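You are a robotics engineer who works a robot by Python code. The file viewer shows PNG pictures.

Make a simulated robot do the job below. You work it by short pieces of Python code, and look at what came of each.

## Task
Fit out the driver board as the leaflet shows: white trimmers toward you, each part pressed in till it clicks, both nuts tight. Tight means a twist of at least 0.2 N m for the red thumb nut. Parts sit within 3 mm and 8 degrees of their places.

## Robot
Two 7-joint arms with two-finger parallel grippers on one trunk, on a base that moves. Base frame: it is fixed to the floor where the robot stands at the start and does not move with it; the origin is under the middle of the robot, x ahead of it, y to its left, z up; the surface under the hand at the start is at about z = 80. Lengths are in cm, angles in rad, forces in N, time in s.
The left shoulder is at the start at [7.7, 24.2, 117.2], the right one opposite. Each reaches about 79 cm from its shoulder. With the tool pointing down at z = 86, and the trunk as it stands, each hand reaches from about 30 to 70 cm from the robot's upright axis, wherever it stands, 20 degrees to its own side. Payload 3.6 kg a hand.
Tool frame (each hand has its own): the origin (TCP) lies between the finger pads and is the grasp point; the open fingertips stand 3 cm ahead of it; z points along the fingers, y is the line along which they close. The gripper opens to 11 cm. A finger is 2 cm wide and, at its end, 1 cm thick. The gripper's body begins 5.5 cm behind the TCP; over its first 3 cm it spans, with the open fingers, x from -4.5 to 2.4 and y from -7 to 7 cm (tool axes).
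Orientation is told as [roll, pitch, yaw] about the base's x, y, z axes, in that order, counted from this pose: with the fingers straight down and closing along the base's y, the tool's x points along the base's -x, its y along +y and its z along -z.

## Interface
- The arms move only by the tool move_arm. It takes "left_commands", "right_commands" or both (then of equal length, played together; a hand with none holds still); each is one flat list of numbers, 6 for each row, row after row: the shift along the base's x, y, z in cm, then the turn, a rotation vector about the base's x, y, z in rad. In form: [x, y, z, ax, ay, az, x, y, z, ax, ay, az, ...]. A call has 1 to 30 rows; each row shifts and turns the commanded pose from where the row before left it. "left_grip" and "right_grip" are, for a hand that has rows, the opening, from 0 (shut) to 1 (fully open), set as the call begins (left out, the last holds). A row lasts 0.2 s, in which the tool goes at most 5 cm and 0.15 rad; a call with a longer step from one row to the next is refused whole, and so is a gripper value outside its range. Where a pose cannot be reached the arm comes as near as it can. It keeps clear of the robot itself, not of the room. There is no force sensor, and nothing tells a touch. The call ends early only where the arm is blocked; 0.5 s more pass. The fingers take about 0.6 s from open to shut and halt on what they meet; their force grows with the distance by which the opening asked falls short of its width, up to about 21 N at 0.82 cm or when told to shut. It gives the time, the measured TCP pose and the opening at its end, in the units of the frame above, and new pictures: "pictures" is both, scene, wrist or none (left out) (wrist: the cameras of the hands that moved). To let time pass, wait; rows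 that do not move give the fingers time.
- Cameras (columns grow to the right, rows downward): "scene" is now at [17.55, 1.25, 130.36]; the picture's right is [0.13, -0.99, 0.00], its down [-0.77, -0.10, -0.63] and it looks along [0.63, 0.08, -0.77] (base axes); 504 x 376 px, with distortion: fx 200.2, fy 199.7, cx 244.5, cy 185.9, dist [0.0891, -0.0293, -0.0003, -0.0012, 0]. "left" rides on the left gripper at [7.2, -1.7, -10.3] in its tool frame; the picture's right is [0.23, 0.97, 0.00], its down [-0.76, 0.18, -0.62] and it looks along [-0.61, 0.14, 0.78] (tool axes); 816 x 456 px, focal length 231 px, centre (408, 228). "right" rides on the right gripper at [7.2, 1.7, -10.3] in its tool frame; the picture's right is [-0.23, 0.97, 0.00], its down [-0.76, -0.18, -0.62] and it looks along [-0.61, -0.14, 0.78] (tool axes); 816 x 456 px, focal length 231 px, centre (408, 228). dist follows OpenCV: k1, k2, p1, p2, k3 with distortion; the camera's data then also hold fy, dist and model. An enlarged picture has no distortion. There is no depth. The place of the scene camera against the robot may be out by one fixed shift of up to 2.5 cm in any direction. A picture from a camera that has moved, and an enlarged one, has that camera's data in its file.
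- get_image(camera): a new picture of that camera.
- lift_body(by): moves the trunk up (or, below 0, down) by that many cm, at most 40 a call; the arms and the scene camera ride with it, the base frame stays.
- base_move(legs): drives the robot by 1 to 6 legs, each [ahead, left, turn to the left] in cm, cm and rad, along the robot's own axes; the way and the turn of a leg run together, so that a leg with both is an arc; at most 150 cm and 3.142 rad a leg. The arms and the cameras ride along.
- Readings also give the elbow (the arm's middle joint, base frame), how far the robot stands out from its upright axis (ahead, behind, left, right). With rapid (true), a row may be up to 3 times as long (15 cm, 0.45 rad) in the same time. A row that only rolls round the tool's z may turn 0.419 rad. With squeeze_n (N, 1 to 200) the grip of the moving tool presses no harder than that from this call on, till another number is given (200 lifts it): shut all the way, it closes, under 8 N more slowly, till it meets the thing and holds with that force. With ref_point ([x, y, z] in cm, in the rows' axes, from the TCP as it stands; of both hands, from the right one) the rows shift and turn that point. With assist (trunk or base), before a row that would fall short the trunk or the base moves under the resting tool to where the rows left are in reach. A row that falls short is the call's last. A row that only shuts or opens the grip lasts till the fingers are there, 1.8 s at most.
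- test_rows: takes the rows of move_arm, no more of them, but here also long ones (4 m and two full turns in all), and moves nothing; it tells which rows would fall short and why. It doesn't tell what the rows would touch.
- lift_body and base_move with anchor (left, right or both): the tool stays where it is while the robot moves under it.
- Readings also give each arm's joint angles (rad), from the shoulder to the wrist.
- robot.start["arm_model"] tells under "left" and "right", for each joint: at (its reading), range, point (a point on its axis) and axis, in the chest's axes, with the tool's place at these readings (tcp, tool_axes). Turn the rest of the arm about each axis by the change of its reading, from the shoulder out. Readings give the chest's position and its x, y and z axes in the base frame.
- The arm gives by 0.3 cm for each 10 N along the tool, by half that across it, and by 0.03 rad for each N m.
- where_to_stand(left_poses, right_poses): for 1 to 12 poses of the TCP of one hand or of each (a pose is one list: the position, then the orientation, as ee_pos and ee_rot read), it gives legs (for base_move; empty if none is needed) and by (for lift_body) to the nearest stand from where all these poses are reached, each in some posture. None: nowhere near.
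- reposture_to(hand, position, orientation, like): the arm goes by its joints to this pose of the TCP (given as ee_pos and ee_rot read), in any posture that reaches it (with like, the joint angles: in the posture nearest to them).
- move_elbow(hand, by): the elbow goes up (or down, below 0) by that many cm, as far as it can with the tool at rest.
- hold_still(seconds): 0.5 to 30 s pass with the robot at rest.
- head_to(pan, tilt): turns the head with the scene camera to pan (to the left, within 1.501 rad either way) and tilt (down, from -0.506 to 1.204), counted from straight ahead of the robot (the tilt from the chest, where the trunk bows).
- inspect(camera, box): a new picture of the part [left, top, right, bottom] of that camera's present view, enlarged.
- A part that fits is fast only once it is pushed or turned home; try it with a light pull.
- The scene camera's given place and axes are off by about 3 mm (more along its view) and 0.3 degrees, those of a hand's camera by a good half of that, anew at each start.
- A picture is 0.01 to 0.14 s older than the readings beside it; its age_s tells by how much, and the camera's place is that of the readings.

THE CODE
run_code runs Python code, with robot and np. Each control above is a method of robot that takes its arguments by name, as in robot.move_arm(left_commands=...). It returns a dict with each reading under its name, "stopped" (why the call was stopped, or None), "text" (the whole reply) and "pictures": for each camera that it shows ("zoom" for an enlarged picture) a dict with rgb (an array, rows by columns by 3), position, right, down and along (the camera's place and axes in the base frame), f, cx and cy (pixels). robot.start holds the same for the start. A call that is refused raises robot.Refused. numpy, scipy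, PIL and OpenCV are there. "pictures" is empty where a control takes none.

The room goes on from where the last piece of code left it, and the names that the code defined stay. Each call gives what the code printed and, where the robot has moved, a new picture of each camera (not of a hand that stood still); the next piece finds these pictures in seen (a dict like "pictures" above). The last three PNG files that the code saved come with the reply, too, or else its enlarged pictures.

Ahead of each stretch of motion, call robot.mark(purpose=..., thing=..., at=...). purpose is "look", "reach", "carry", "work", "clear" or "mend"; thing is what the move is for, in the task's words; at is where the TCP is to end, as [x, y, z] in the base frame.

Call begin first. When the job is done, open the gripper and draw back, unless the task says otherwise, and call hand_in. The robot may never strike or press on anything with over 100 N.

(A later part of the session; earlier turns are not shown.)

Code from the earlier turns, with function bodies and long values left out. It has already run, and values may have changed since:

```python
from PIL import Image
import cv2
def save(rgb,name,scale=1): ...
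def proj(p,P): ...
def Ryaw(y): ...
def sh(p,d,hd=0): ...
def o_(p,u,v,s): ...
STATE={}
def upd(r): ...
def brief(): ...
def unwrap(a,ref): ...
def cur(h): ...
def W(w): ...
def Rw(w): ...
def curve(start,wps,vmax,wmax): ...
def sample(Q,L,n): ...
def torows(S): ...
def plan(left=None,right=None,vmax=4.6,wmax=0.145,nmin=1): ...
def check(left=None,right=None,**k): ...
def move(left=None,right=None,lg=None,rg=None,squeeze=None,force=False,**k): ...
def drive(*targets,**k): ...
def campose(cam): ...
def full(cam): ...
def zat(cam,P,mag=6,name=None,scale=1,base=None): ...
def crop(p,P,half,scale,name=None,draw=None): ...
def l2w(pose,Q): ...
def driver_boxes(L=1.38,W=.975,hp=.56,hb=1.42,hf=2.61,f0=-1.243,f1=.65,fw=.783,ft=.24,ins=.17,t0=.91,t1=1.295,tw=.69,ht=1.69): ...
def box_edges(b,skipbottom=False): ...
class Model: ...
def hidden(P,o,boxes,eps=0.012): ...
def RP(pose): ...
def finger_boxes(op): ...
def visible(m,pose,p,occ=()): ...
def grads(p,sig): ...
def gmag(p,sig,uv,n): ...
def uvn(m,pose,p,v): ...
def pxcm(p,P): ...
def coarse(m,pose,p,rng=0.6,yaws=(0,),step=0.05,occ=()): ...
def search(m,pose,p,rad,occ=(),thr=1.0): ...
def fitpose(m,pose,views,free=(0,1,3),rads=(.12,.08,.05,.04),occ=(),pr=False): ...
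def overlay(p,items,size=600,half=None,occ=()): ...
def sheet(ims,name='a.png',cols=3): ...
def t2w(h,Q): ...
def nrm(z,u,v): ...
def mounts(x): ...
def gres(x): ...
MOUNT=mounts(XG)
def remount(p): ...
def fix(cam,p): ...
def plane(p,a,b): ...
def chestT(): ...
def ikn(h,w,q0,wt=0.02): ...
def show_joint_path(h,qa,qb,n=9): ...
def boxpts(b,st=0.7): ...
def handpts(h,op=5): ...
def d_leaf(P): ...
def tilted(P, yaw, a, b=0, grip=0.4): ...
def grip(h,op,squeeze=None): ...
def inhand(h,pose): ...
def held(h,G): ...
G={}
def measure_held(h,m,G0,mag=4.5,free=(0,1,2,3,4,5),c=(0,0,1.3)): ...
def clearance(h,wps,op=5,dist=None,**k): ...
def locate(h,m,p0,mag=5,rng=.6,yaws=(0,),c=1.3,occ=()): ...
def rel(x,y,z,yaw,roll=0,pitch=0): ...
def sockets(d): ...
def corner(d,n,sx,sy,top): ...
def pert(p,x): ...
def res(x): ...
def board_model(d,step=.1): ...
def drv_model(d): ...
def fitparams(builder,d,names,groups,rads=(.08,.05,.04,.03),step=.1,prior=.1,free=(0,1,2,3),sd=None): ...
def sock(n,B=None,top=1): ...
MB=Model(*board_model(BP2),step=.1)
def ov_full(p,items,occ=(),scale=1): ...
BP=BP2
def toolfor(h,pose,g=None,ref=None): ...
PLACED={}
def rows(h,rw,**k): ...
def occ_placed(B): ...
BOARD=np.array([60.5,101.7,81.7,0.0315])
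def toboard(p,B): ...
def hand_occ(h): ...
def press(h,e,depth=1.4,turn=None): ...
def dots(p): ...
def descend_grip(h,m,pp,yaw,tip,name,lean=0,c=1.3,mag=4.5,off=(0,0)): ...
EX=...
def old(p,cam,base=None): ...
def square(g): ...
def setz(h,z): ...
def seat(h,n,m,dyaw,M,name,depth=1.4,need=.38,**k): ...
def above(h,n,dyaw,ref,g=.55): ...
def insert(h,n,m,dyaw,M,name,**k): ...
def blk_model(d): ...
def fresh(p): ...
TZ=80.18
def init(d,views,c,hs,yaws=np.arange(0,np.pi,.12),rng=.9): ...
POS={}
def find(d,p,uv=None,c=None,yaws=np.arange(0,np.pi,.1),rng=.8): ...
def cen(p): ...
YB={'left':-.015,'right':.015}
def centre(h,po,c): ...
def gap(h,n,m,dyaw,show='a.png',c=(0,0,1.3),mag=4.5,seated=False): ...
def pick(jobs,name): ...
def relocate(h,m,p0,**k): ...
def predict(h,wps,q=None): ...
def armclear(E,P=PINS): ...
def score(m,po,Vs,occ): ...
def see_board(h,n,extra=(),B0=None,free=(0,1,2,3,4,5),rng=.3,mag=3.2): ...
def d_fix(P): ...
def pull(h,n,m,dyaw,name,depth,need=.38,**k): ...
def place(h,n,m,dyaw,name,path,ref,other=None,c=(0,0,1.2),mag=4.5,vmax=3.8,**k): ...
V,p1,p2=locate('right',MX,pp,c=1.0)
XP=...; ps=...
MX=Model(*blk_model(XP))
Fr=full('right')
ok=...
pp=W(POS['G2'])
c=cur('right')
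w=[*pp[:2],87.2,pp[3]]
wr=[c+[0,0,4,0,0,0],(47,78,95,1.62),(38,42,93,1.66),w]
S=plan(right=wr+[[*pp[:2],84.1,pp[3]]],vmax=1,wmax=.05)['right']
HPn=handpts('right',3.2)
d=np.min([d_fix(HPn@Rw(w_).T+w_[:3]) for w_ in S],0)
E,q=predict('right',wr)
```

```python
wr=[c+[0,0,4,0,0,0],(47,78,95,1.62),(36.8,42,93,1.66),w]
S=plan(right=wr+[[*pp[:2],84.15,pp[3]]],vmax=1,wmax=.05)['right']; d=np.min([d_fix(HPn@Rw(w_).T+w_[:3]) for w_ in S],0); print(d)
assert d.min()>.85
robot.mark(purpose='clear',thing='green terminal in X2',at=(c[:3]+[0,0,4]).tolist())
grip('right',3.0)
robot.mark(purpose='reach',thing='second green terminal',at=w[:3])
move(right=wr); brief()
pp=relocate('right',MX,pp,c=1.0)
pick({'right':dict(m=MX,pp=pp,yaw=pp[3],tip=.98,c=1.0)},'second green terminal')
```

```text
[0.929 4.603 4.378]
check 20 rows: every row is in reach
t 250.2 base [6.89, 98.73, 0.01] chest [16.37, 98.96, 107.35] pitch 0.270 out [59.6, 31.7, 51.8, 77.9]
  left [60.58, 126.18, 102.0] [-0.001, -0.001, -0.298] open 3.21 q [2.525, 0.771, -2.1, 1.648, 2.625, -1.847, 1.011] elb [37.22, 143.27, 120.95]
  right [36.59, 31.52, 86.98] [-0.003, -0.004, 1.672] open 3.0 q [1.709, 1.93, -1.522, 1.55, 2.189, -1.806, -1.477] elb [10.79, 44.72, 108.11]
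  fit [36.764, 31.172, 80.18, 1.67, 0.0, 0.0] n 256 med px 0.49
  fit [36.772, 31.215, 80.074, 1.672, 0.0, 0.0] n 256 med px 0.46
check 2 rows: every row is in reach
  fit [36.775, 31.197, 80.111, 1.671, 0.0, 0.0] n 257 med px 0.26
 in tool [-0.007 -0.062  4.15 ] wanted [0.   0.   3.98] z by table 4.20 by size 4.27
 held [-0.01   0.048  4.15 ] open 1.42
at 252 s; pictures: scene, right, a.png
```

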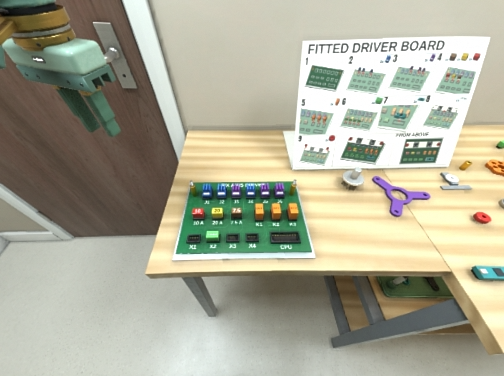

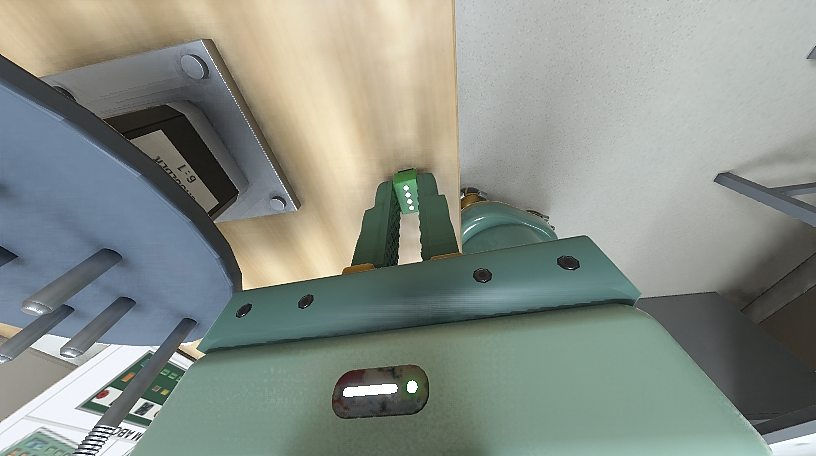

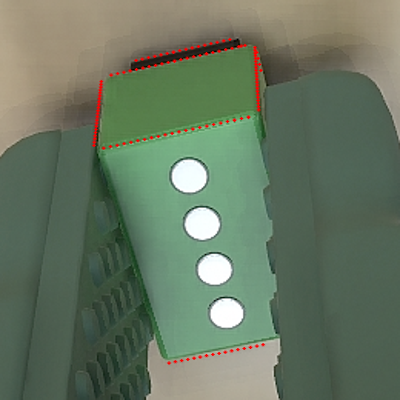

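```python
setz('right',4.2); c=cur('right')
ok,M3=place('right','X3',MX,np.pi/2,'green terminal',[c+[0,0,5,0,0,0],(37,42,94,1.66),(47,78,95,1.62),(0,-3,6),(0,0,2.5)],1.6,c=(0,0,1.0),vmax=4.4); print(ok); brief()
```

```text
[-0.035  0.009  4.2  ]
check 21 rows: every row is in reach
  board [ 60.548 101.671  81.649   0.035   0.001   0.005] score 3.28
 X3 top - plug bottom [ 0.138 -0.422 -0.356] free z [ 0.151 -0.464 -0.268] turn [ 0.002 -0.001  0.002] free [-0.002  0.02   0.014] in tool [-0.035  0.015  4.2  ] yraw 0.04 open 1.42
  board [ 60.428 101.506  81.745   0.035   0.001   0.004] score 3.19
 X3 top - plug bottom [-0.053  0.001 -0.4  ] free z [-0.038 -0.042 -0.313] turn [ 0.    -0.002  0.002] free [-0.006  0.014  0.008] in tool [-0.034  0.015  4.2  ] yraw 0.04 open 1.42
  board [ 60.47  101.481  81.672   0.035   0.003   0.003] score 3.06
 X3 top - plug bottom [-0.045  0.008  0.529] free z [-0.016  0.04   0.484] turn [-0.001  0.002  0.001] free [-0.008  0.034  0.015] in tool [-0.113 -0.002  4.339] yraw 0.04 open 1.42
 pressed: depth 0.53 hand depth 0.39
  board [ 60.555 101.731  81.702   0.032   0.002   0.001] score 3.13
 X3 top - plug bottom [-0.06   0.011  0.469] free z [-0.015  0.115  0.284] turn [ 0.001 -0.006  0.   ] free [ 0.002 -0.001  0.002] in tool [-0.155 -0.014  4.43 ] yraw 0.04 open 1.42
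 pulled: depth 0.47 hand depth 0.24
True
t 260.0 base [6.89, 98.74, 0.01] chest [16.35, 99.1, 107.46] pitch 0.270 out [59.6, 31.7, 51.9, 30.8]
  left [60.72, 126.29, 102.0] [-0.001, -0.001, -0.298] open 3.21 q [2.525, 0.771, -2.1, 1.648, 2.627, -1.848, 1.011] elb [37.27, 143.27, 121.2]
  right [48.83, 103.48, 86.25] [0.007, -0.001, 1.603] open 1.42 q [1.59, 0.103, -1.379, 1.815, 2.171, -2.234, 0.874] elb [49.05, 74.89, 99.81]
at 260 s; pictures: scene, right, a.png
```

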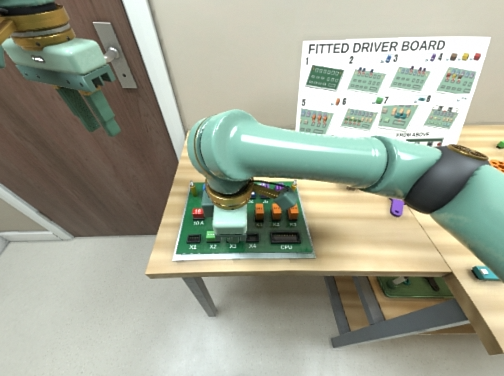

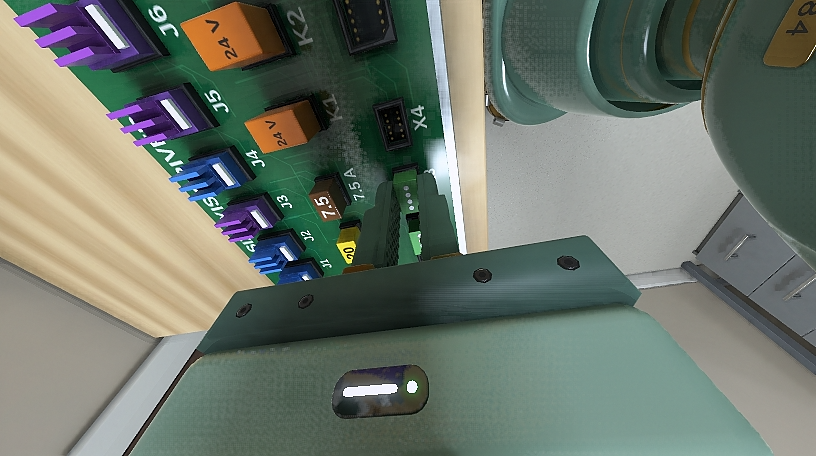

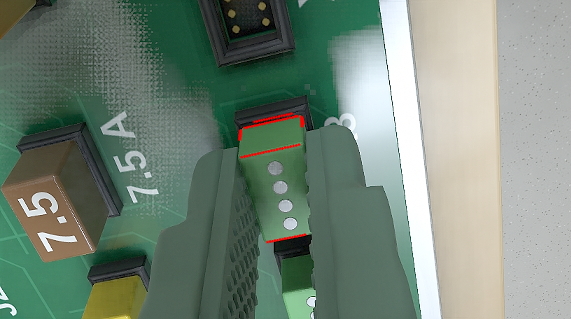

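```python
Mx=gap('right','X3',MX,np.pi/2,c=(0,0,1.0),show=None,seated=True,mag=6)
V=Mx['Vp']; B=Mx['B']; seatpose=[*(sock('X3',B)-[0,0,.48]),B[3]+np.pi/2]
im=ov_full(V,[(MX,seatpose),(MB,B)],occ_placed(B)[:-1],2); im0=cv2.resize((255*(V['rgb']/255.)**.6).astype(np.uint8),None,fx=2,fy=2,interpolation=cv2.INTER_CUBIC)
sheet([im[100:800,500:1150],im0[100:800,500:1150]])
Fl=full('left'); print(proj(Fl,sock('X3')+[0,0,1]))
```

```text
board [ 60.555 101.73   81.703   0.032   0.002   0.001] score 3.11
 X3 top - plug bottom [-0.061  0.011  0.467] free z [-0.019  0.104  0.304] turn [ 0.001 -0.006 -0.   ] free [ 0.002 -0.018 -0.013] in tool [-0.155 -0.014  4.429] yraw 0.04 open 1.42
[[148.899   5.438]]
at 260 s; pictures: a.png
```

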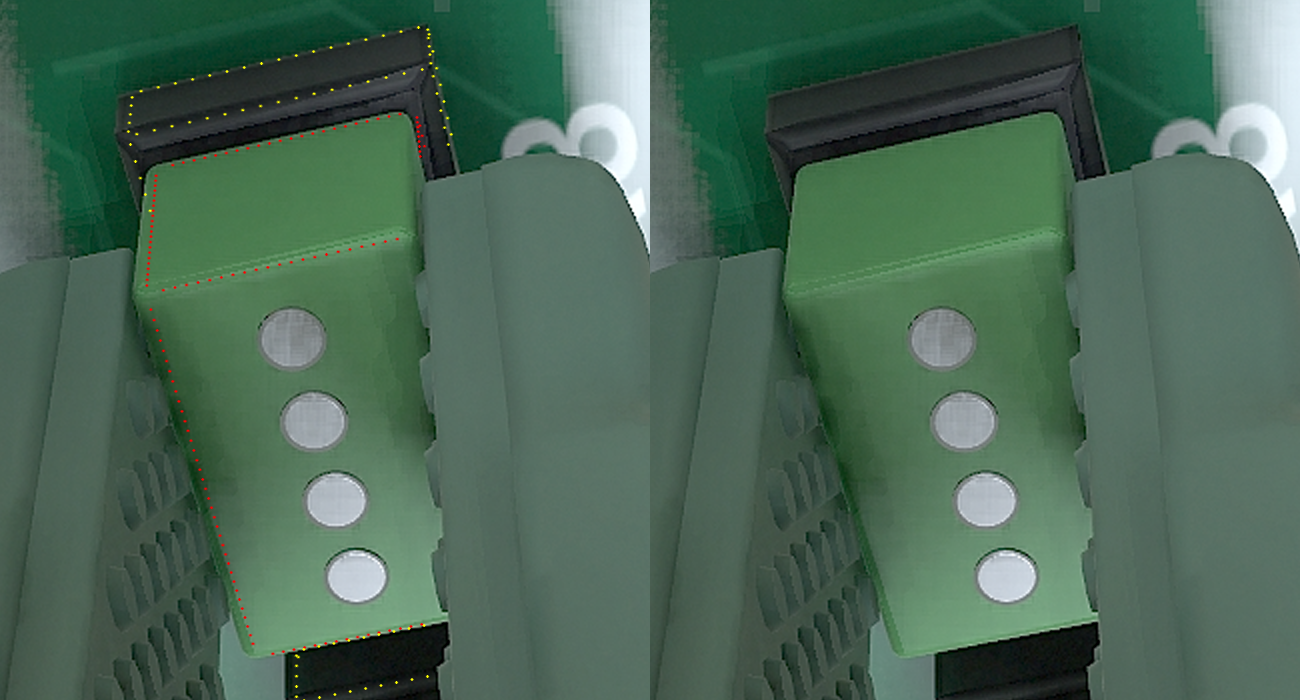

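```python
def audit(names=None,cam='scene',extra=None):
    ex_=[hand_occ(h) for h in('left','right') if h!=cam]
    B,Vs,_=see_board(cam,'F3',ex_,rng=.6,mag=5); F=full(cam); ims=[]; out={}
    for n in names or PLACED:
        m,dy=PLACED[n]; V=toboard(zat(cam,sock(n,B)+[0,0,1],6,base=F),B); x,y,_,_=sockets(BP)[n]
        occ=[(m2.boxes,[*sockets(BP)[k][:2],.1,d2]) for k,(m2,d2) in PLACED.items() if k!=n]+[(MB.boxes,[0,0,0,0])]
        best=max((fitpose(m,[x,y,z0,dy],[V],free=(2,),rads=(.1,.06,.05),occ=occ) for z0 in(.1,.27,.45)),key=lambda p:score(m,p,[V],occ))
        out[n]=round(best[2],2); ims.append(overlay(V,[(m,best)],220,occ=occ))
    print('plug bottom above board:',{k:float(v) for k,v in out.items()}); sheet(ims,cols=6)
robot.mark(purpose='clear',thing='green terminal in X3',at=(cur('right')[:3]+[0,0,4]).tolist())
grip('right',3.2); c=cur('right')
robot.mark(purpose='reach',thing='green terminals at the back',at=rel(55,-22,103,1.69)[:3].tolist())
move(right=[c+[0,0,4.5,0,0,0],rel(55,-22,103,1.69)],left=[rel(54,27,102,.2)]); brief()
audit()
```

```text
check 10 rows: every row is in reach
t 263.3 base [6.89, 98.73, 0.01] chest [16.33, 99.04, 107.44] pitch 0.269 out [61.1, 31.7, 51.9, 49.4]
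  left [60.54, 126.11, 101.92] [0.0, -0.002, 0.216] open 3.21 q [2.524, 0.773, -2.098, 1.656, 2.618, -1.845, 1.529] elb [37.24, 143.49, 121.04]
  right [62.12, 77.46, 102.85] [0.006, -0.005, 1.696] open 3.23 q [2.035, 0.705, -1.377, 1.587, 2.663, -2.417, 0.162] elb [43.94, 57.01, 112.54]
  board [ 60.149 101.722  81.604   0.028   0.001   0.003] score 4.10
plug bottom above board: {'J2': 0.15, 'J4': 0.13, 'J1': 0.15, 'J3': 0.12, 'J5': 0.11, 'J6': 0.09, 'F1': 0.04, 'F2': 0.07, 'F3': 0.02, 'K1': 0.07, 'K2': 0.13, 'K3': 0.06, 'X2': 0.05, 'X3': 0.22}
at 263 s; pictures: scene, right, left, a.png
```

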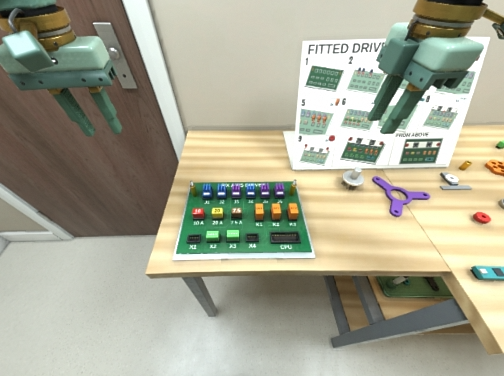

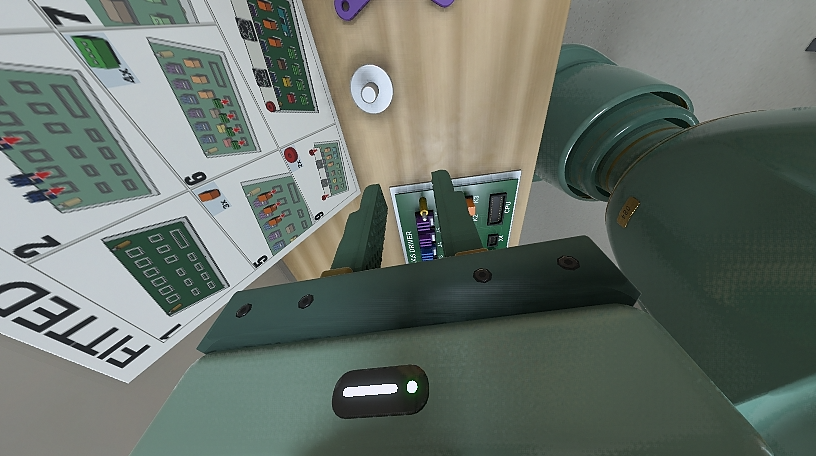

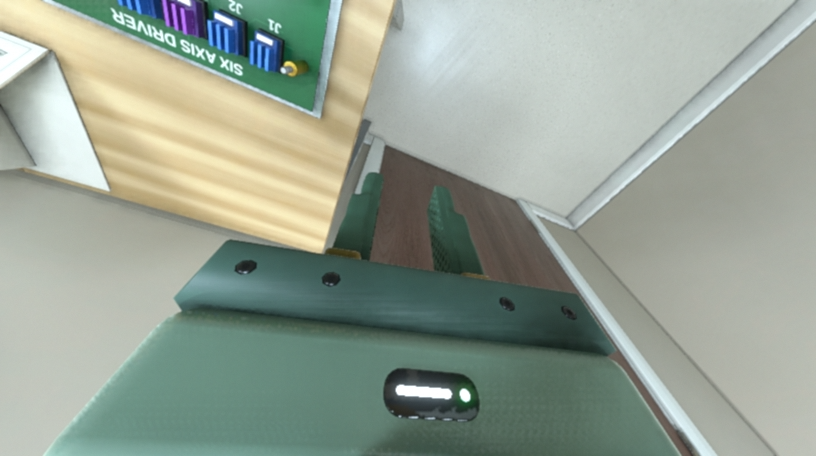

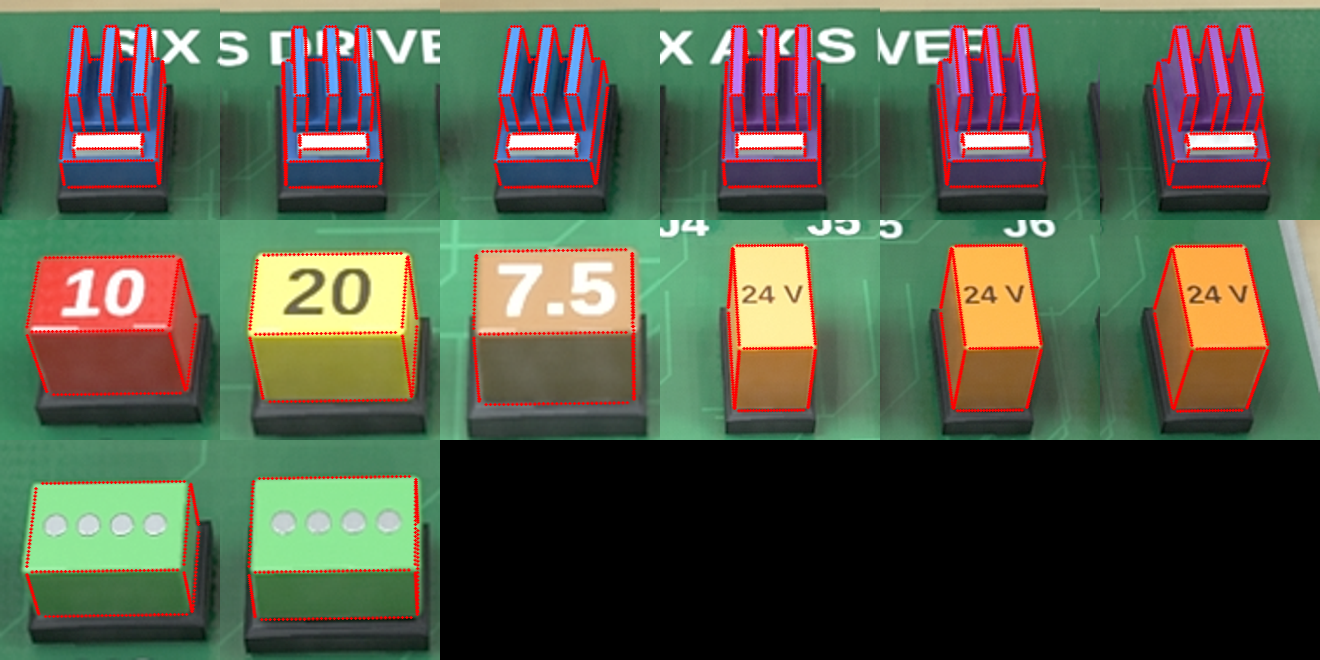

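```python
z=zat('scene',(sock('X2')+sock('X3'))/2+[0,0,.7],6); im=(255*(z['rgb']/255.)**.6).astype(np.uint8)
u,v=proj(z,(sock('X2')+sock('X3'))/2+[0,0,.7])[0].astype(int); save(im[v-70:v+70,u-140:u+140],'a.png',5)
```

```text
at 263 s; pictures: a.png
```

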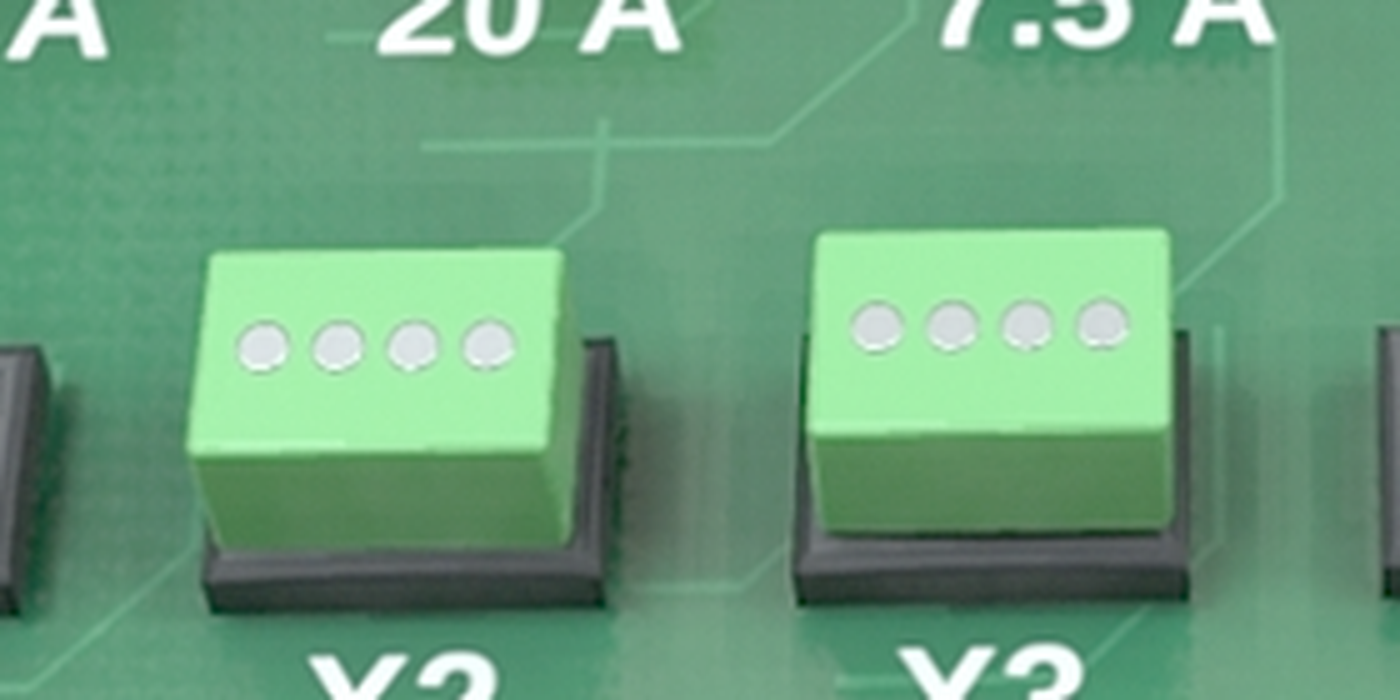

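```python
import inspect as _i
print(brief())
print(PLACED.keys(), G.keys())
```

```text
t 263.3 base [6.89, 98.73, 0.01] chest [16.33, 99.04, 107.44] pitch 0.269 out [61.1, 31.7, 51.9, 49.4]
  left [60.54, 126.11, 101.92] [0.0, -0.002, 0.216] open 3.21 q [2.524, 0.773, -2.098, 1.656, 2.618, -1.845, 1.529] elb [37.24, 143.49, 121.04]
  right [62.12, 77.46, 102.85] [0.006, -0.005, 1.696] open 3.23 q [2.035, 0.705, -1.377, 1.587, 2.663, -2.417, 0.162] elb [43.94, 57.01, 112.54]
None
dict_keys(['J2', 'J4', 'J1', 'J3', 'J5', 'J6', 'F1', 'F2', 'F3', 'K1', 'K2', 'K3', 'X2', 'X3']) dict_keys(['right', 'left'])
at 263 s; pictures: none, as the robot has not moved
```

```python
print(BP, sockets(BP), MX.boxes, YB, MOUNT, G)
audit()
F=full('scene'); save(F['rgb'],'b.png') if 'save' in globals() else None
```

```text
{'jp': 3.479220516219288, 'ja': 1.5175338179241935, 'jb': 1.1291440303456122, 'h': 0.5692525057272223, 'fx': -6.350717810769945, 'f1': 9.935360048335077, 'fp': 4.168406510353522, 'fa': 0.8236169117790866, 'fb': 1.2360143905994223, 'k1': -3.3682984383200094, 'kp': 3.6822151860484498, 'ka': 1.4209624158871257, 'kb': 0.9360251611416354, 'xx': -11.740652960375456, 'x1': 10.241572529724706, 'xp': 3.971077095160847, 'xa': 0.8546690739988966, 'xb': 1.333898345598307, 'cy': -8.44378183589219, 'ca': 1.2014153022896474, 'cb': 3.0299631745096063, 'py': 11.885379707471325, 'ph': 3.5284263246056216, 'sh': 5.05868290228355, 'pf': -14.657979356823883, 'pb': 4.232179117724389, 'pw': 13.380009431810288} {'J1': (0, 8.69805129054822, 1.5175338179241935, 1.1291440303456122), 'J2': (0, 5.218830774328932, 1.5175338179241935, 1.1291440303456122), 'J3': (0, 1.739610258109644, 1.5175338179241935, 1.1291440303456122), 'J4': (0, -1.739610258109644, 1.5175338179241935, 1.1291440303456122), 'J5':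 (0, -5.218830774328932, 1.5175338179241935, 1.1291440303456122), 'J6': (0, -8.69805129054822, 1.5175338179241935, 1.1291440303456122), 'F1': (-6.350717810769945, 9.935360048335077, 0.8236169117790866, 1.2360143905994223), 'K1': (-6.350717810769945, -3.3682984383200094, 1.4209624158871257, 0.9360251611416354), 'F2': (-6.350717810769945, 5.766953537981555, 0.8236169117790866, 1.2360143905994223), 'K2': (-6.350717810769945, -7.05051362436846, 1.4209624158871257, 0.9360251611416354), 'F3': (-6.350717810769945, 1.5985470276280331, 0.8236169117790866, 1.2360143905994223), 'K3': (-6.350717810769945, -10.732728810416909, 1.4209624158871257, 0.9360251611416354), 'X1': (-11.740652960375456, 10.241572529724706, 0.8546690739988966, 1.333898345598307), 'X2': (-11.740652960375456, 6.270495434563859, 0.8546690739988966, 1.333898345598307), 'X3': (-11.740652960375456, 2.2994183394030125, 0.8546690739988966, 1.333898345598307), 'X4': (-11.740652960375456, -1.671658755757834, 0.8546690739988966, 1.333898345598307), 'CPU': (-11.740652960375456, -8.44378183589219, 1.2014153022896474, 3.0299631745096063)} [[-1.165  1.165 -0.732  0.732  0.6    2.051]
 [-0.993  0.993 -0.559  0.559  0.     0.6  ]] {'left': -0.015, 'right': 0.015} {'left': (array([  7.445,  -1.645, -10.31 ]), array([[ 0.227, -0.764, -0.604],
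       [ 0.974,  0.177,  0.142],
       [-0.002, -0.621,  0.784]])), 'right': (array([  7.343,   1.71 , -10.313]), array([[-0.23 , -0.76 , -0.607],
       [ 0.973, -0.18 , -0.144],
       [-0.   , -0.624,  0.781]]))} {'right': (array([[-1., -0.,  0.],
       [-0.,  1., -0.],
       [-0., -0., -1.]]), array([-0.035,  0.009,  4.2  ])), 'left': (array([[ 1., -0.,  0.],
       [-0., -1., -0.],
       [ 0.,  0., -1.]]), array([ 0.029, -0.015,  3.93 ]))}
  board [ 60.15  101.722  81.601   0.028   0.002   0.002] score 4.10
plug bottom above board: {'J2': 0.15, 'J4': 0.13, 'J1': 0.15, 'J3': 0.12, 'J5': 0.12, 'J6': 0.09, 'F1': 0.04, 'F2': 0.08, 'F3': 0.02, 'K1': 0.07, 'K2': 0.13, 'K3': 0.06, 'X2': 0.05, 'X3': 0.22}
at 263 s; pictures: a.png, b.png
```

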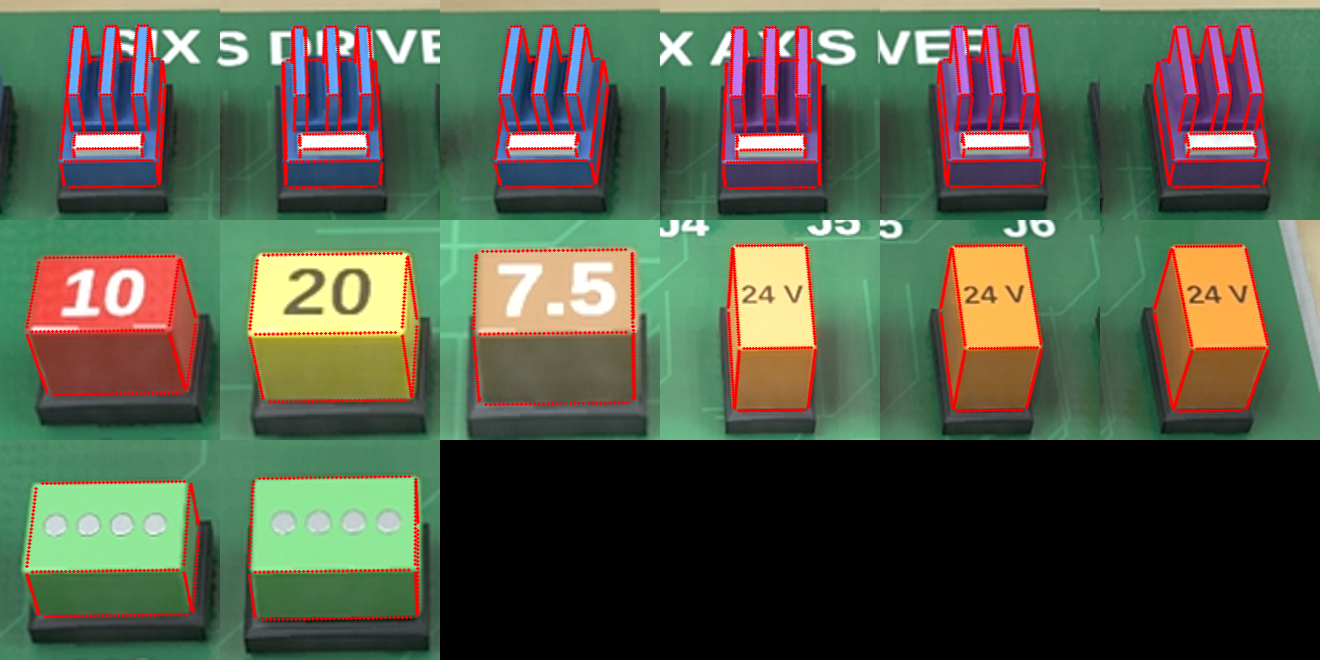

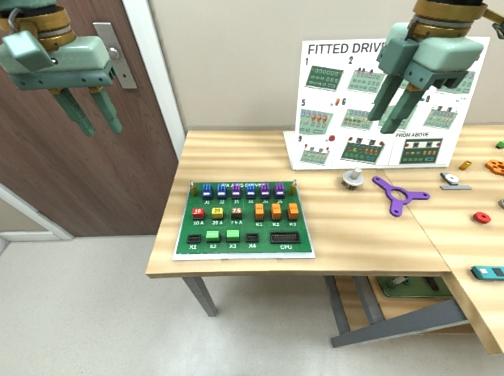

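```python
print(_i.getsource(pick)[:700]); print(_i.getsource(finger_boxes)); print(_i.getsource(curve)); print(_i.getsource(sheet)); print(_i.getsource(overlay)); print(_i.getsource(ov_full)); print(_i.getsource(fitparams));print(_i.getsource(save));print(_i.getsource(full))
F=full('scene'); V=zat('scene',sock('X3')+[0,1,1],6,base=F); save(V['rgb'],'b.png')
print(sock('X3'),sock('X2'))
```

```text
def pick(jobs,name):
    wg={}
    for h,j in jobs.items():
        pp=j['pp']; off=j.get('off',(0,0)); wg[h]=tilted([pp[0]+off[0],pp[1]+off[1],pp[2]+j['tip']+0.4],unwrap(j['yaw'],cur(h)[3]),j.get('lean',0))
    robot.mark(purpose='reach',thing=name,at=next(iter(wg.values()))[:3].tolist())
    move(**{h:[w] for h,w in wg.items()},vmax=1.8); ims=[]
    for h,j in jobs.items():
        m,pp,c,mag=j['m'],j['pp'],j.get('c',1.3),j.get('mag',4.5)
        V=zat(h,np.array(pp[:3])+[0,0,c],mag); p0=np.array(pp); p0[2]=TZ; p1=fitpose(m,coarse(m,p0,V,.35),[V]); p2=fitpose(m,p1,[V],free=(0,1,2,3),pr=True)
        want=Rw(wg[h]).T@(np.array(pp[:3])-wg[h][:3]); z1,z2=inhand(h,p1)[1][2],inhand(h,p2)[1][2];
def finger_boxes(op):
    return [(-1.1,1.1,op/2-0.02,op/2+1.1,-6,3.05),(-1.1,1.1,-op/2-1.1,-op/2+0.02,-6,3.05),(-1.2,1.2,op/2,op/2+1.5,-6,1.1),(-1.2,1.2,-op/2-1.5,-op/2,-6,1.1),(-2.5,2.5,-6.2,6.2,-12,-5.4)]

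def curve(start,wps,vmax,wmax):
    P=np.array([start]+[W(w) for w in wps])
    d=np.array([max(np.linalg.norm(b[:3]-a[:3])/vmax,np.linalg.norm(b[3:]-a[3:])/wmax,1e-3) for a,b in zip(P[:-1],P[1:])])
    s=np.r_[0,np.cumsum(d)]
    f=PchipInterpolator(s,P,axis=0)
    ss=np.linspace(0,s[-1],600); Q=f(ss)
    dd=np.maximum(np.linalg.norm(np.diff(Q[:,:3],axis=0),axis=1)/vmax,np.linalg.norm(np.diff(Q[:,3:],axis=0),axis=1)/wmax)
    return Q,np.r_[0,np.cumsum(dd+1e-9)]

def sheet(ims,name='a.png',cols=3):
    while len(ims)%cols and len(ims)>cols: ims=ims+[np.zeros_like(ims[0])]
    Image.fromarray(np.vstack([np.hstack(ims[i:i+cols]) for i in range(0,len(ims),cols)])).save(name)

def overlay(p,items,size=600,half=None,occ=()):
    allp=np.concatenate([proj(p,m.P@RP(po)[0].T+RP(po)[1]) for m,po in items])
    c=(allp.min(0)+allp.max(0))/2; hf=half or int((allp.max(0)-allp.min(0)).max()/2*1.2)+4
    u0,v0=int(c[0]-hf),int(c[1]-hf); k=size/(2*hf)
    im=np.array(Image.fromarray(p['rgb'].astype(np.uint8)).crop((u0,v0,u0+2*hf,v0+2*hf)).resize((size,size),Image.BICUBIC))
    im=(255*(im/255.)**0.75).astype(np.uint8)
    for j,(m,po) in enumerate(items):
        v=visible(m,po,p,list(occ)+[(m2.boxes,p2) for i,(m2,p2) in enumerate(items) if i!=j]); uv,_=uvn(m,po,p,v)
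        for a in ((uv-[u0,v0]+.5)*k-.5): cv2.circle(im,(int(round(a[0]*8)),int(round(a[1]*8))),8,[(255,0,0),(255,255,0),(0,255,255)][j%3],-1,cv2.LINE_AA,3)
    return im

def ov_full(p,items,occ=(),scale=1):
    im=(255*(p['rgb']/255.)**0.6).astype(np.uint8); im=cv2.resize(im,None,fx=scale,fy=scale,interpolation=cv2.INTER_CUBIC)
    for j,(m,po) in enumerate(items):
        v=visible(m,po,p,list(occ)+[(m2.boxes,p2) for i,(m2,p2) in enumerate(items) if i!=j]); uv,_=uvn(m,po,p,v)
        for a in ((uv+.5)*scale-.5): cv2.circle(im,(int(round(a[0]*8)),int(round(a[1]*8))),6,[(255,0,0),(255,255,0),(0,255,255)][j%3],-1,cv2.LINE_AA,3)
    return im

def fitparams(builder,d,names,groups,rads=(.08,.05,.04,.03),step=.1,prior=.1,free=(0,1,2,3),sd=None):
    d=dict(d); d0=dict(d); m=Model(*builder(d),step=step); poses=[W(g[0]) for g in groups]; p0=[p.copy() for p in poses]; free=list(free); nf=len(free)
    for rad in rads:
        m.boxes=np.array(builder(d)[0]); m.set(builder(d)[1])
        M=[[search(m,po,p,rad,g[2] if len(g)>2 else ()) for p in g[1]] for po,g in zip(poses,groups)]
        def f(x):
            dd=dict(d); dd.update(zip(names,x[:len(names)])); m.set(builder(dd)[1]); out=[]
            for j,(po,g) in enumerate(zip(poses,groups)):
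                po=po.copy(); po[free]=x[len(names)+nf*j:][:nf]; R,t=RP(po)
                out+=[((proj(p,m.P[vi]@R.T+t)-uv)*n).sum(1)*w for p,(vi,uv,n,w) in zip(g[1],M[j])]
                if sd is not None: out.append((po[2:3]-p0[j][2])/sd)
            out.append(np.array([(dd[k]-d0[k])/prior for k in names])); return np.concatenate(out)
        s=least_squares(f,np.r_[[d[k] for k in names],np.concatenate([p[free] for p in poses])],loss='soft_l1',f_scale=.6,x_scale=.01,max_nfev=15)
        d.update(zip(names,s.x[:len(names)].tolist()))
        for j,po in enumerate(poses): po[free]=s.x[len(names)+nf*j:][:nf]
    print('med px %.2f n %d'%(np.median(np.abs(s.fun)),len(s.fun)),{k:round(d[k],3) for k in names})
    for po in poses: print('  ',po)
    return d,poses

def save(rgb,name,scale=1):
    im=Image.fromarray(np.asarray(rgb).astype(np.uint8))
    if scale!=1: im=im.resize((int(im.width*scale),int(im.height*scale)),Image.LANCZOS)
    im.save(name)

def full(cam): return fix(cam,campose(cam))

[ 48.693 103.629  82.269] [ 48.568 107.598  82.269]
at 263 s; pictures: b.png
```

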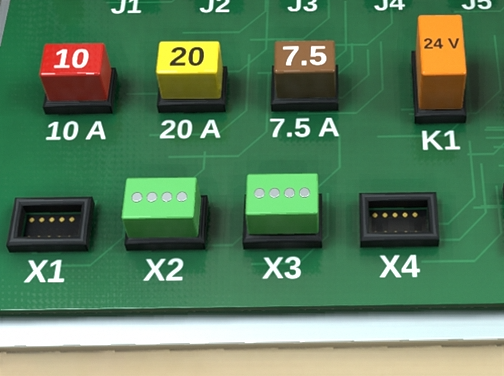

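```python
PLACED.pop('X3',None)
s=sock('X3'); wh=[s[0],s[1],89.0,BOARD[3]+np.pi/2]
robot.mark(purpose='mend',thing='green terminal in X3',at=wh[:3])
move(right=[(51.5,98,94.5,1.62),wh],vmax=3.8)
p0=W([s[0],s[1],81.9,BOARD[3]+np.pi/2])
B,Vs,occ=see_board('right','X3',[(MX.boxes,p0)])
s=sock('X3',B); p0=W([s[0],s[1],B[2]+.22,B[3]+np.pi/2])
V=zat('right',p0[:3]+[0,0,1],5); oc=[(MB.boxes,B)]+occ_placed(B)
p1=fitpose(MX,coarse(MX,p0,V,.3,occ=oc),[V],free=(0,1,3),occ=oc,pr=True); p2=fitpose(MX,p1,[V],free=(0,1,2,3),occ=oc,pr=True); p3=fitpose(MX,p0,[V],free=(2,),occ=oc,pr=True)
print(s,p0,cur('right'))
sheet([overlay(V,[(MX,p2)],500,occ=oc)])
```

```text
check 10 rows: every row is in reach
  board [ 60.497 101.618  81.758   0.035   0.002   0.004] score 3.63
  fit [48.512, 103.452, 81.978, 1.595, 0.0, 0.0] n 177 med px 0.99
  fit [48.512, 103.409, 82.081, 1.595, 0.0, 0.0] n 180 med px 0.75
  fit [48.686, 103.509, 81.872, 1.605, 0.0, 0.0] n 210 med px 1.00
[ 48.686 103.509  82.382] [ 48.686 103.509  81.978   1.605   0.      0.   ] [ 48.78  103.51   89.18    1.606  -0.001   0.   ]
at 266 s; pictures: scene, right, a.png
```

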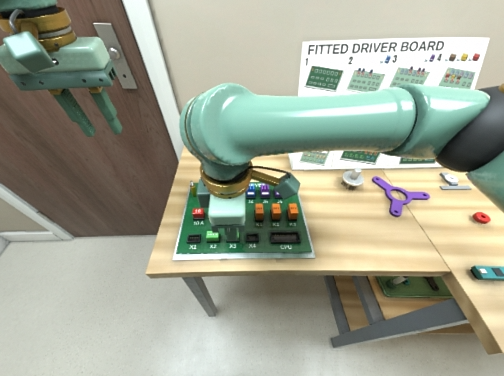

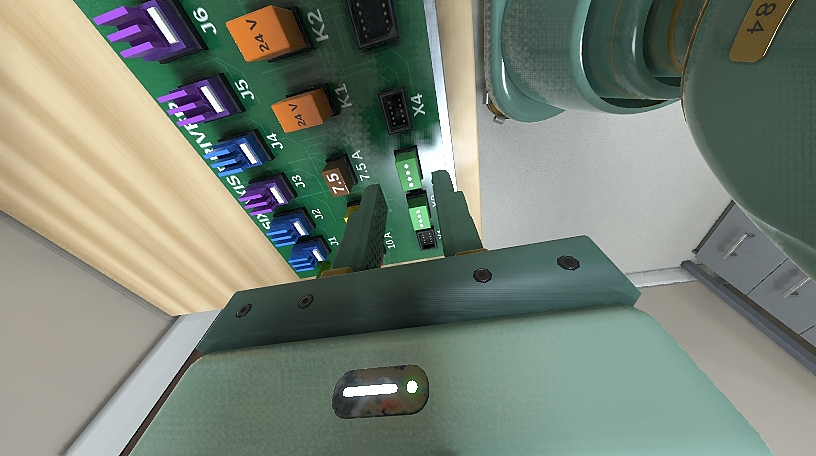

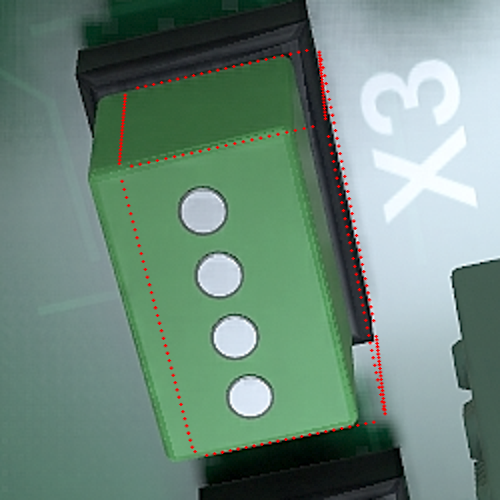

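```python
p1=fitpose(MX,p0,[V],free=(0,1,3),rads=(.08,.05,.04),occ=oc,pr=True); p2=fitpose(MX,p1,[V],free=(0,1,2,3),rads=(.06,.05,.04),occ=oc,pr=True); p3=fitpose(MX,p2,[V],free=(0,1,2,3,4,5),rads=(.06,.05,.04),occ=oc,pr=True)
sheet([overlay(V,[(MX,p2)],500,occ=oc),overlay(V,[(MX,p3)],500,occ=oc)])
```

```text
fit [48.691, 103.456, 81.978, 1.607, 0.0, 0.0] n 225 med px 0.75
  fit [48.687, 103.41, 82.082, 1.616, 0.0, 0.0] n 229 med px 0.73
  fit [48.662, 103.4, 82.143, 1.606, 0.03, -0.009] n 240 med px 0.51
at 266 s; pictures: a.png
```

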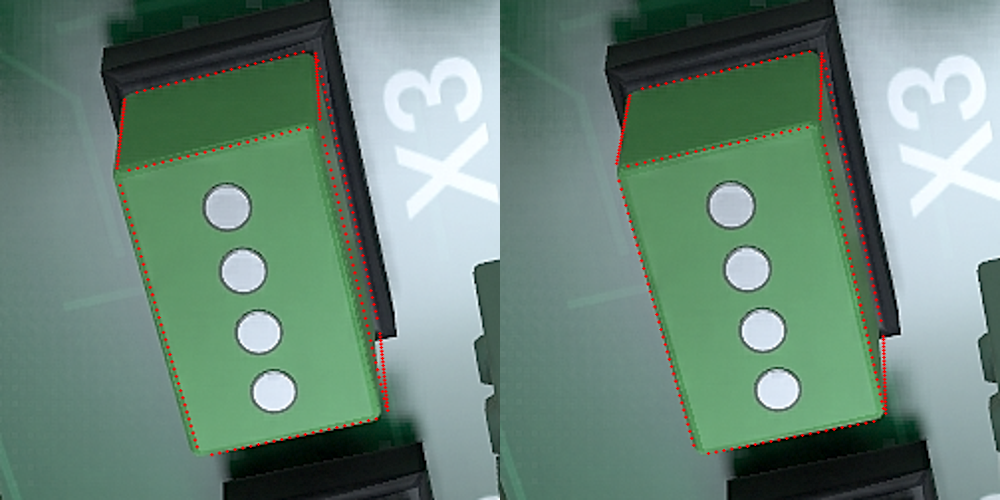

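```python
pp=W([48.69,103.47,82.02,1.607]); h='right'
wg=tilted([pp[0],pp[1],pp[2]+.92+.4],1.607,0)
robot.mark(purpose='mend',thing='green terminal in X3',at=wg[:3].tolist())
move(right=[wg],vmax=1.8)
B,Vs,occ=see_board('right','X3',[(MX.boxes,pp)]); s=sock('X3',B); p0=W([s[0],s[1],B[2]+.24,B[3]+np.pi/2]); oc=[(MB.boxes,B)]+occ_placed(B)
V=zat('right',p0[:3]+[0,0,1],4.5)
p1=fitpose(MX,p0,[V],free=(0,1,3),rads=(.08,.05,.04),occ=oc,pr=True); p2=fitpose(MX,p1,[V],free=(0,1,2,3),rads=(.06,.05,.04),occ=oc,pr=True)
print(inhand(h,p0)[1],inhand(h,p1)[1],inhand(h,p2)[1],cur(h))
sheet([overlay(V,[(MX,p2)],500,occ=oc)])
```

```text
check 2 rows: every row is in reach
  board [ 60.397 101.637  81.695   0.034   0.001  -0.   ] score 3.20
  fit [48.603, 103.474, 81.935, 1.59, 0.0, 0.0] n 213 med px 0.80
  fit [48.617, 103.399, 82.066, 1.591, 0.0, 0.0] n 232 med px 0.73
[-0.137 -0.066  3.945] [-0.071 -0.082  3.945] [ 0.004 -0.093  3.814] [ 48.52  103.4    85.88    1.606  -0.001   0.   ]
at 267 s; pictures: scene, right, a.png
```

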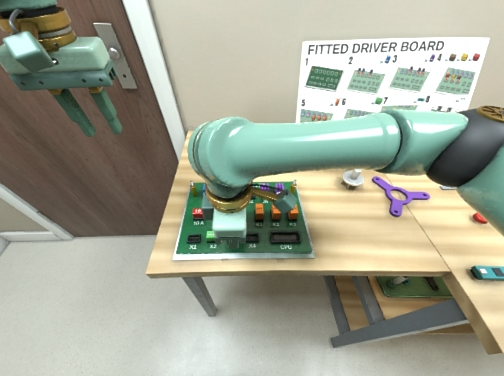

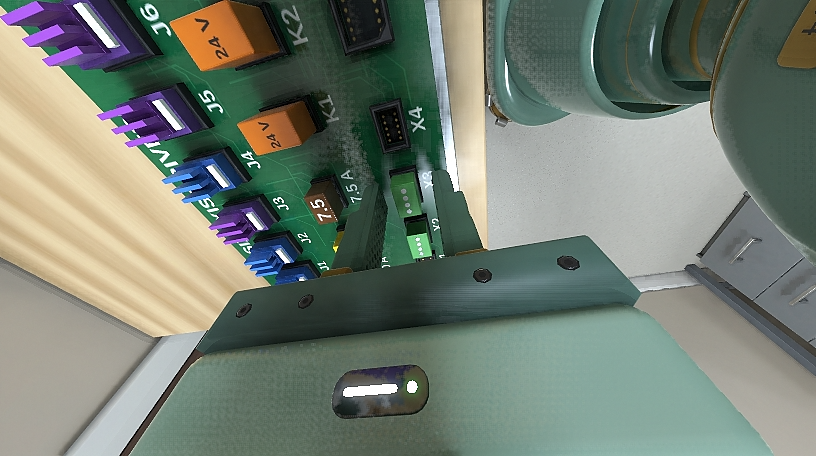

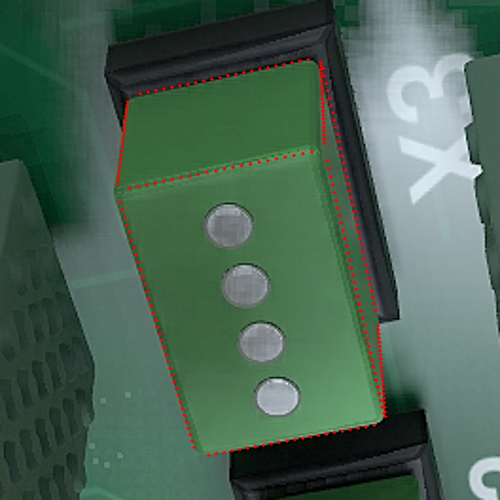

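```python
Rg=inhand(h,p1)[0]; Rg=np.round(Rg); G[h]=(Rg,np.array([-.05,YB[h],3.92]))
rows(h,[[.1,0,0],[0,0,0],[0,0,0],[0,0,0],[0,0,0]],right_grip=0)
print(STATE['right_opening'])
rows(h,[[0,0,.4],[0,0,.45]])
M=gap(h,'X3',MX,np.pi/2,c=(0,0,1.0))
```

```text
1.44
  board [ 60.416 101.68   81.654   0.036   0.003   0.004] score 3.29
 X3 top - plug bottom [ 0.066  0.021 -0.539] free z [ 0.075  0.046 -0.589] turn [ 0.     0.005 -0.001] free [-0.005  0.018 -0.002] in tool [-0.063  0.015  3.92 ] yraw 0.01 open 1.44
at 268 s; pictures: scene, right, a.png
```

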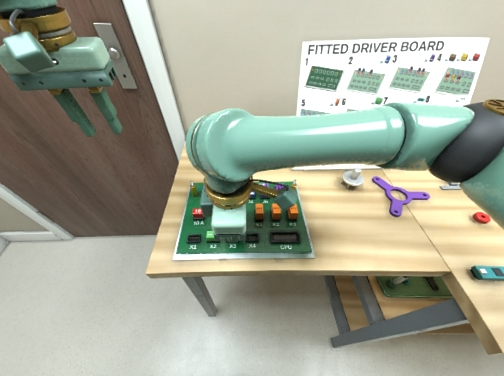

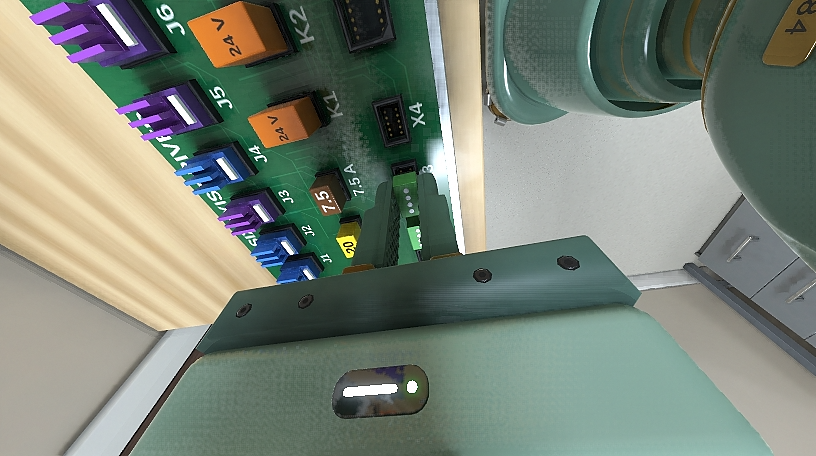

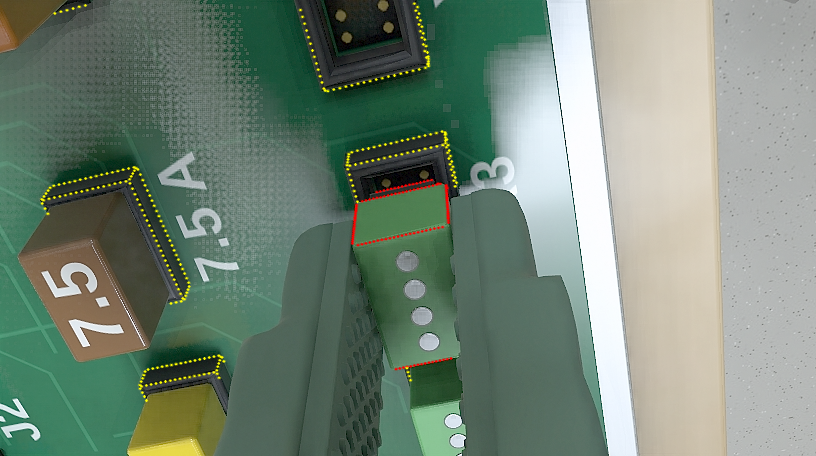

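```python
e=M['e']*.7+M['ef']*.3
robot.mark(purpose='work',thing='green terminal into X3',at=(cur(h)[:3]+e-[0,0,.5]).tolist())
press(h,e,1.55)
M2=gap(h,'X3',MX,np.pi/2,c=(0,0,1.0),seated=True); print(M2['e'],M2['e1'])
```

```text
board [ 60.479 101.743  81.563   0.035   0.003   0.003] score 3.10
 X3 top - plug bottom [-0.02   0.004  0.522] free z [-0.014  0.013  0.502] turn [ 0.003  0.009 -0.001] free [ 0.007 -0.002 -0.006] in tool [-0.047  0.02   3.882] yraw 0.01 open 1.44
[-0.02   0.004  0.522] [-0.024 -0.018  0.56 ]
at 271 s; pictures: scene, right, a.png
```

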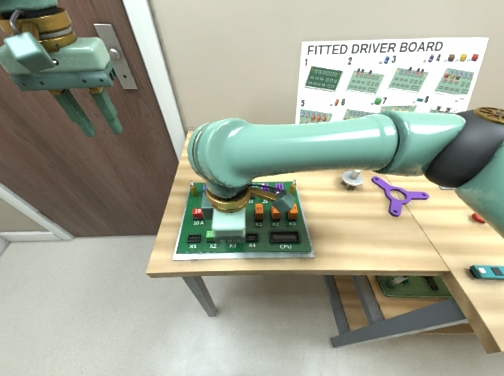

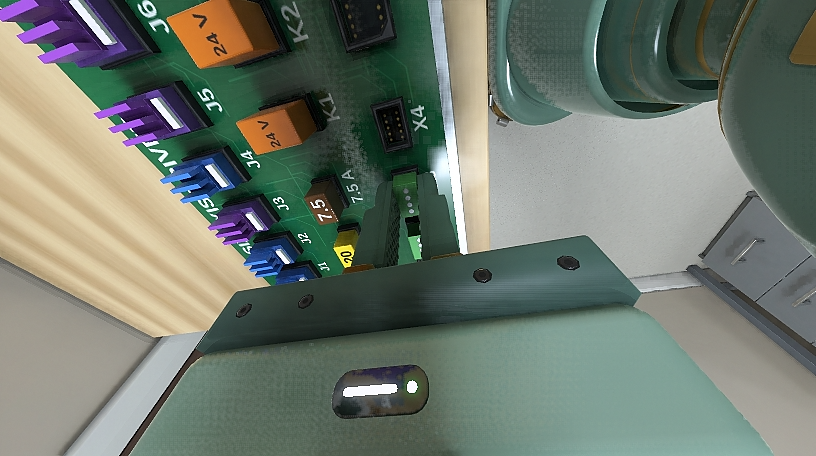

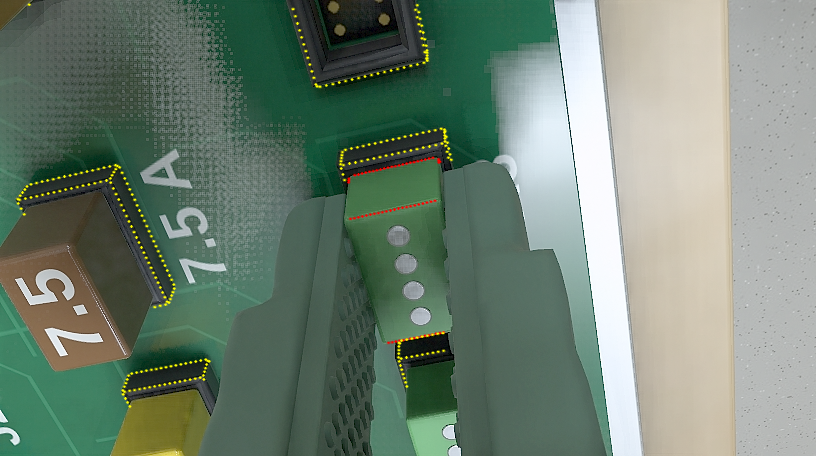

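```python
def pull(h,n,m,dyaw,name,depth,need=.42,M2=None,**k):
    M2=M2 or gap(h,n,m,dyaw,show=None,seated=True,**k); d=M2['e'][2]; dh=M2['e1'][2]
    print(' pressed: depth %.2f hand depth %.2f'%(d,dh))
    if d<need or dh<need-.03 or d>.62 or np.hypot(*M2['e'][:2])>.1:
        sheet([ov_full(M2['V'][0],[(m,M2['po']),(MB,M2['B'])],occ_placed(M2['B']),1.3)]); return False,M2
    up=depth-dh
    robot.mark(purpose='work',thing='light pull on '+name,at=cur(h)[:3].tolist())
    rows(h,[[0,0,up/2],[0,0,up/2],[0,0,.28]])
    M3=gap(h,n,m,dyaw,show=None,seated=True,**k); print(' pulled: depth %.2f hand depth %.2f'%(M3['e'][2],M3['e1'][2]))
    sheet([ov_full(M3['V'][0],[(m,M3['po'])],occ_placed(M3['B']),.7)])
    ok=abs(M3['e'][2]-d)<.08 and dh-M3['e1'][2]<.075
    if ok: PLACED[n]=(m,dyaw)
    return ok,M3
def seat(h,n,m,dyaw,M,name,depth=1.5,need=.42,**k):
    e=M['e']; tz=M['tilt'][2]
    robot.mark(purpose='work',thing=name+' into '+n,at=(cur(h)[:3]+e-[0,0,.5]).tolist())
    press(h,e,depth,[0,0,tz] if abs(tz)>.01 else None)
    return pull(h,n,m,dyaw,name,depth,need,**k)
ok,M3=pull(h,'X3',MX,np.pi/2,'green terminal',1.55,M2=M2,c=(0,0,1.0)); print(ok)
```

```text
pressed: depth 0.52 hand depth 0.56
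  board [ 60.482 101.731  81.571   0.034   0.002   0.003] score 3.21
 X3 top - plug bottom [-0.02   0.004  0.489] free z [-0.022 -0.01   0.512] turn [ 0.004  0.003 -0.001] free [ 0.002 -0.005 -0.012] in tool [-0.043  0.022  3.863] yraw 0.01 open 1.43
 pulled: depth 0.49 hand depth 0.55
True
at 272 s; pictures: scene, a.png
```

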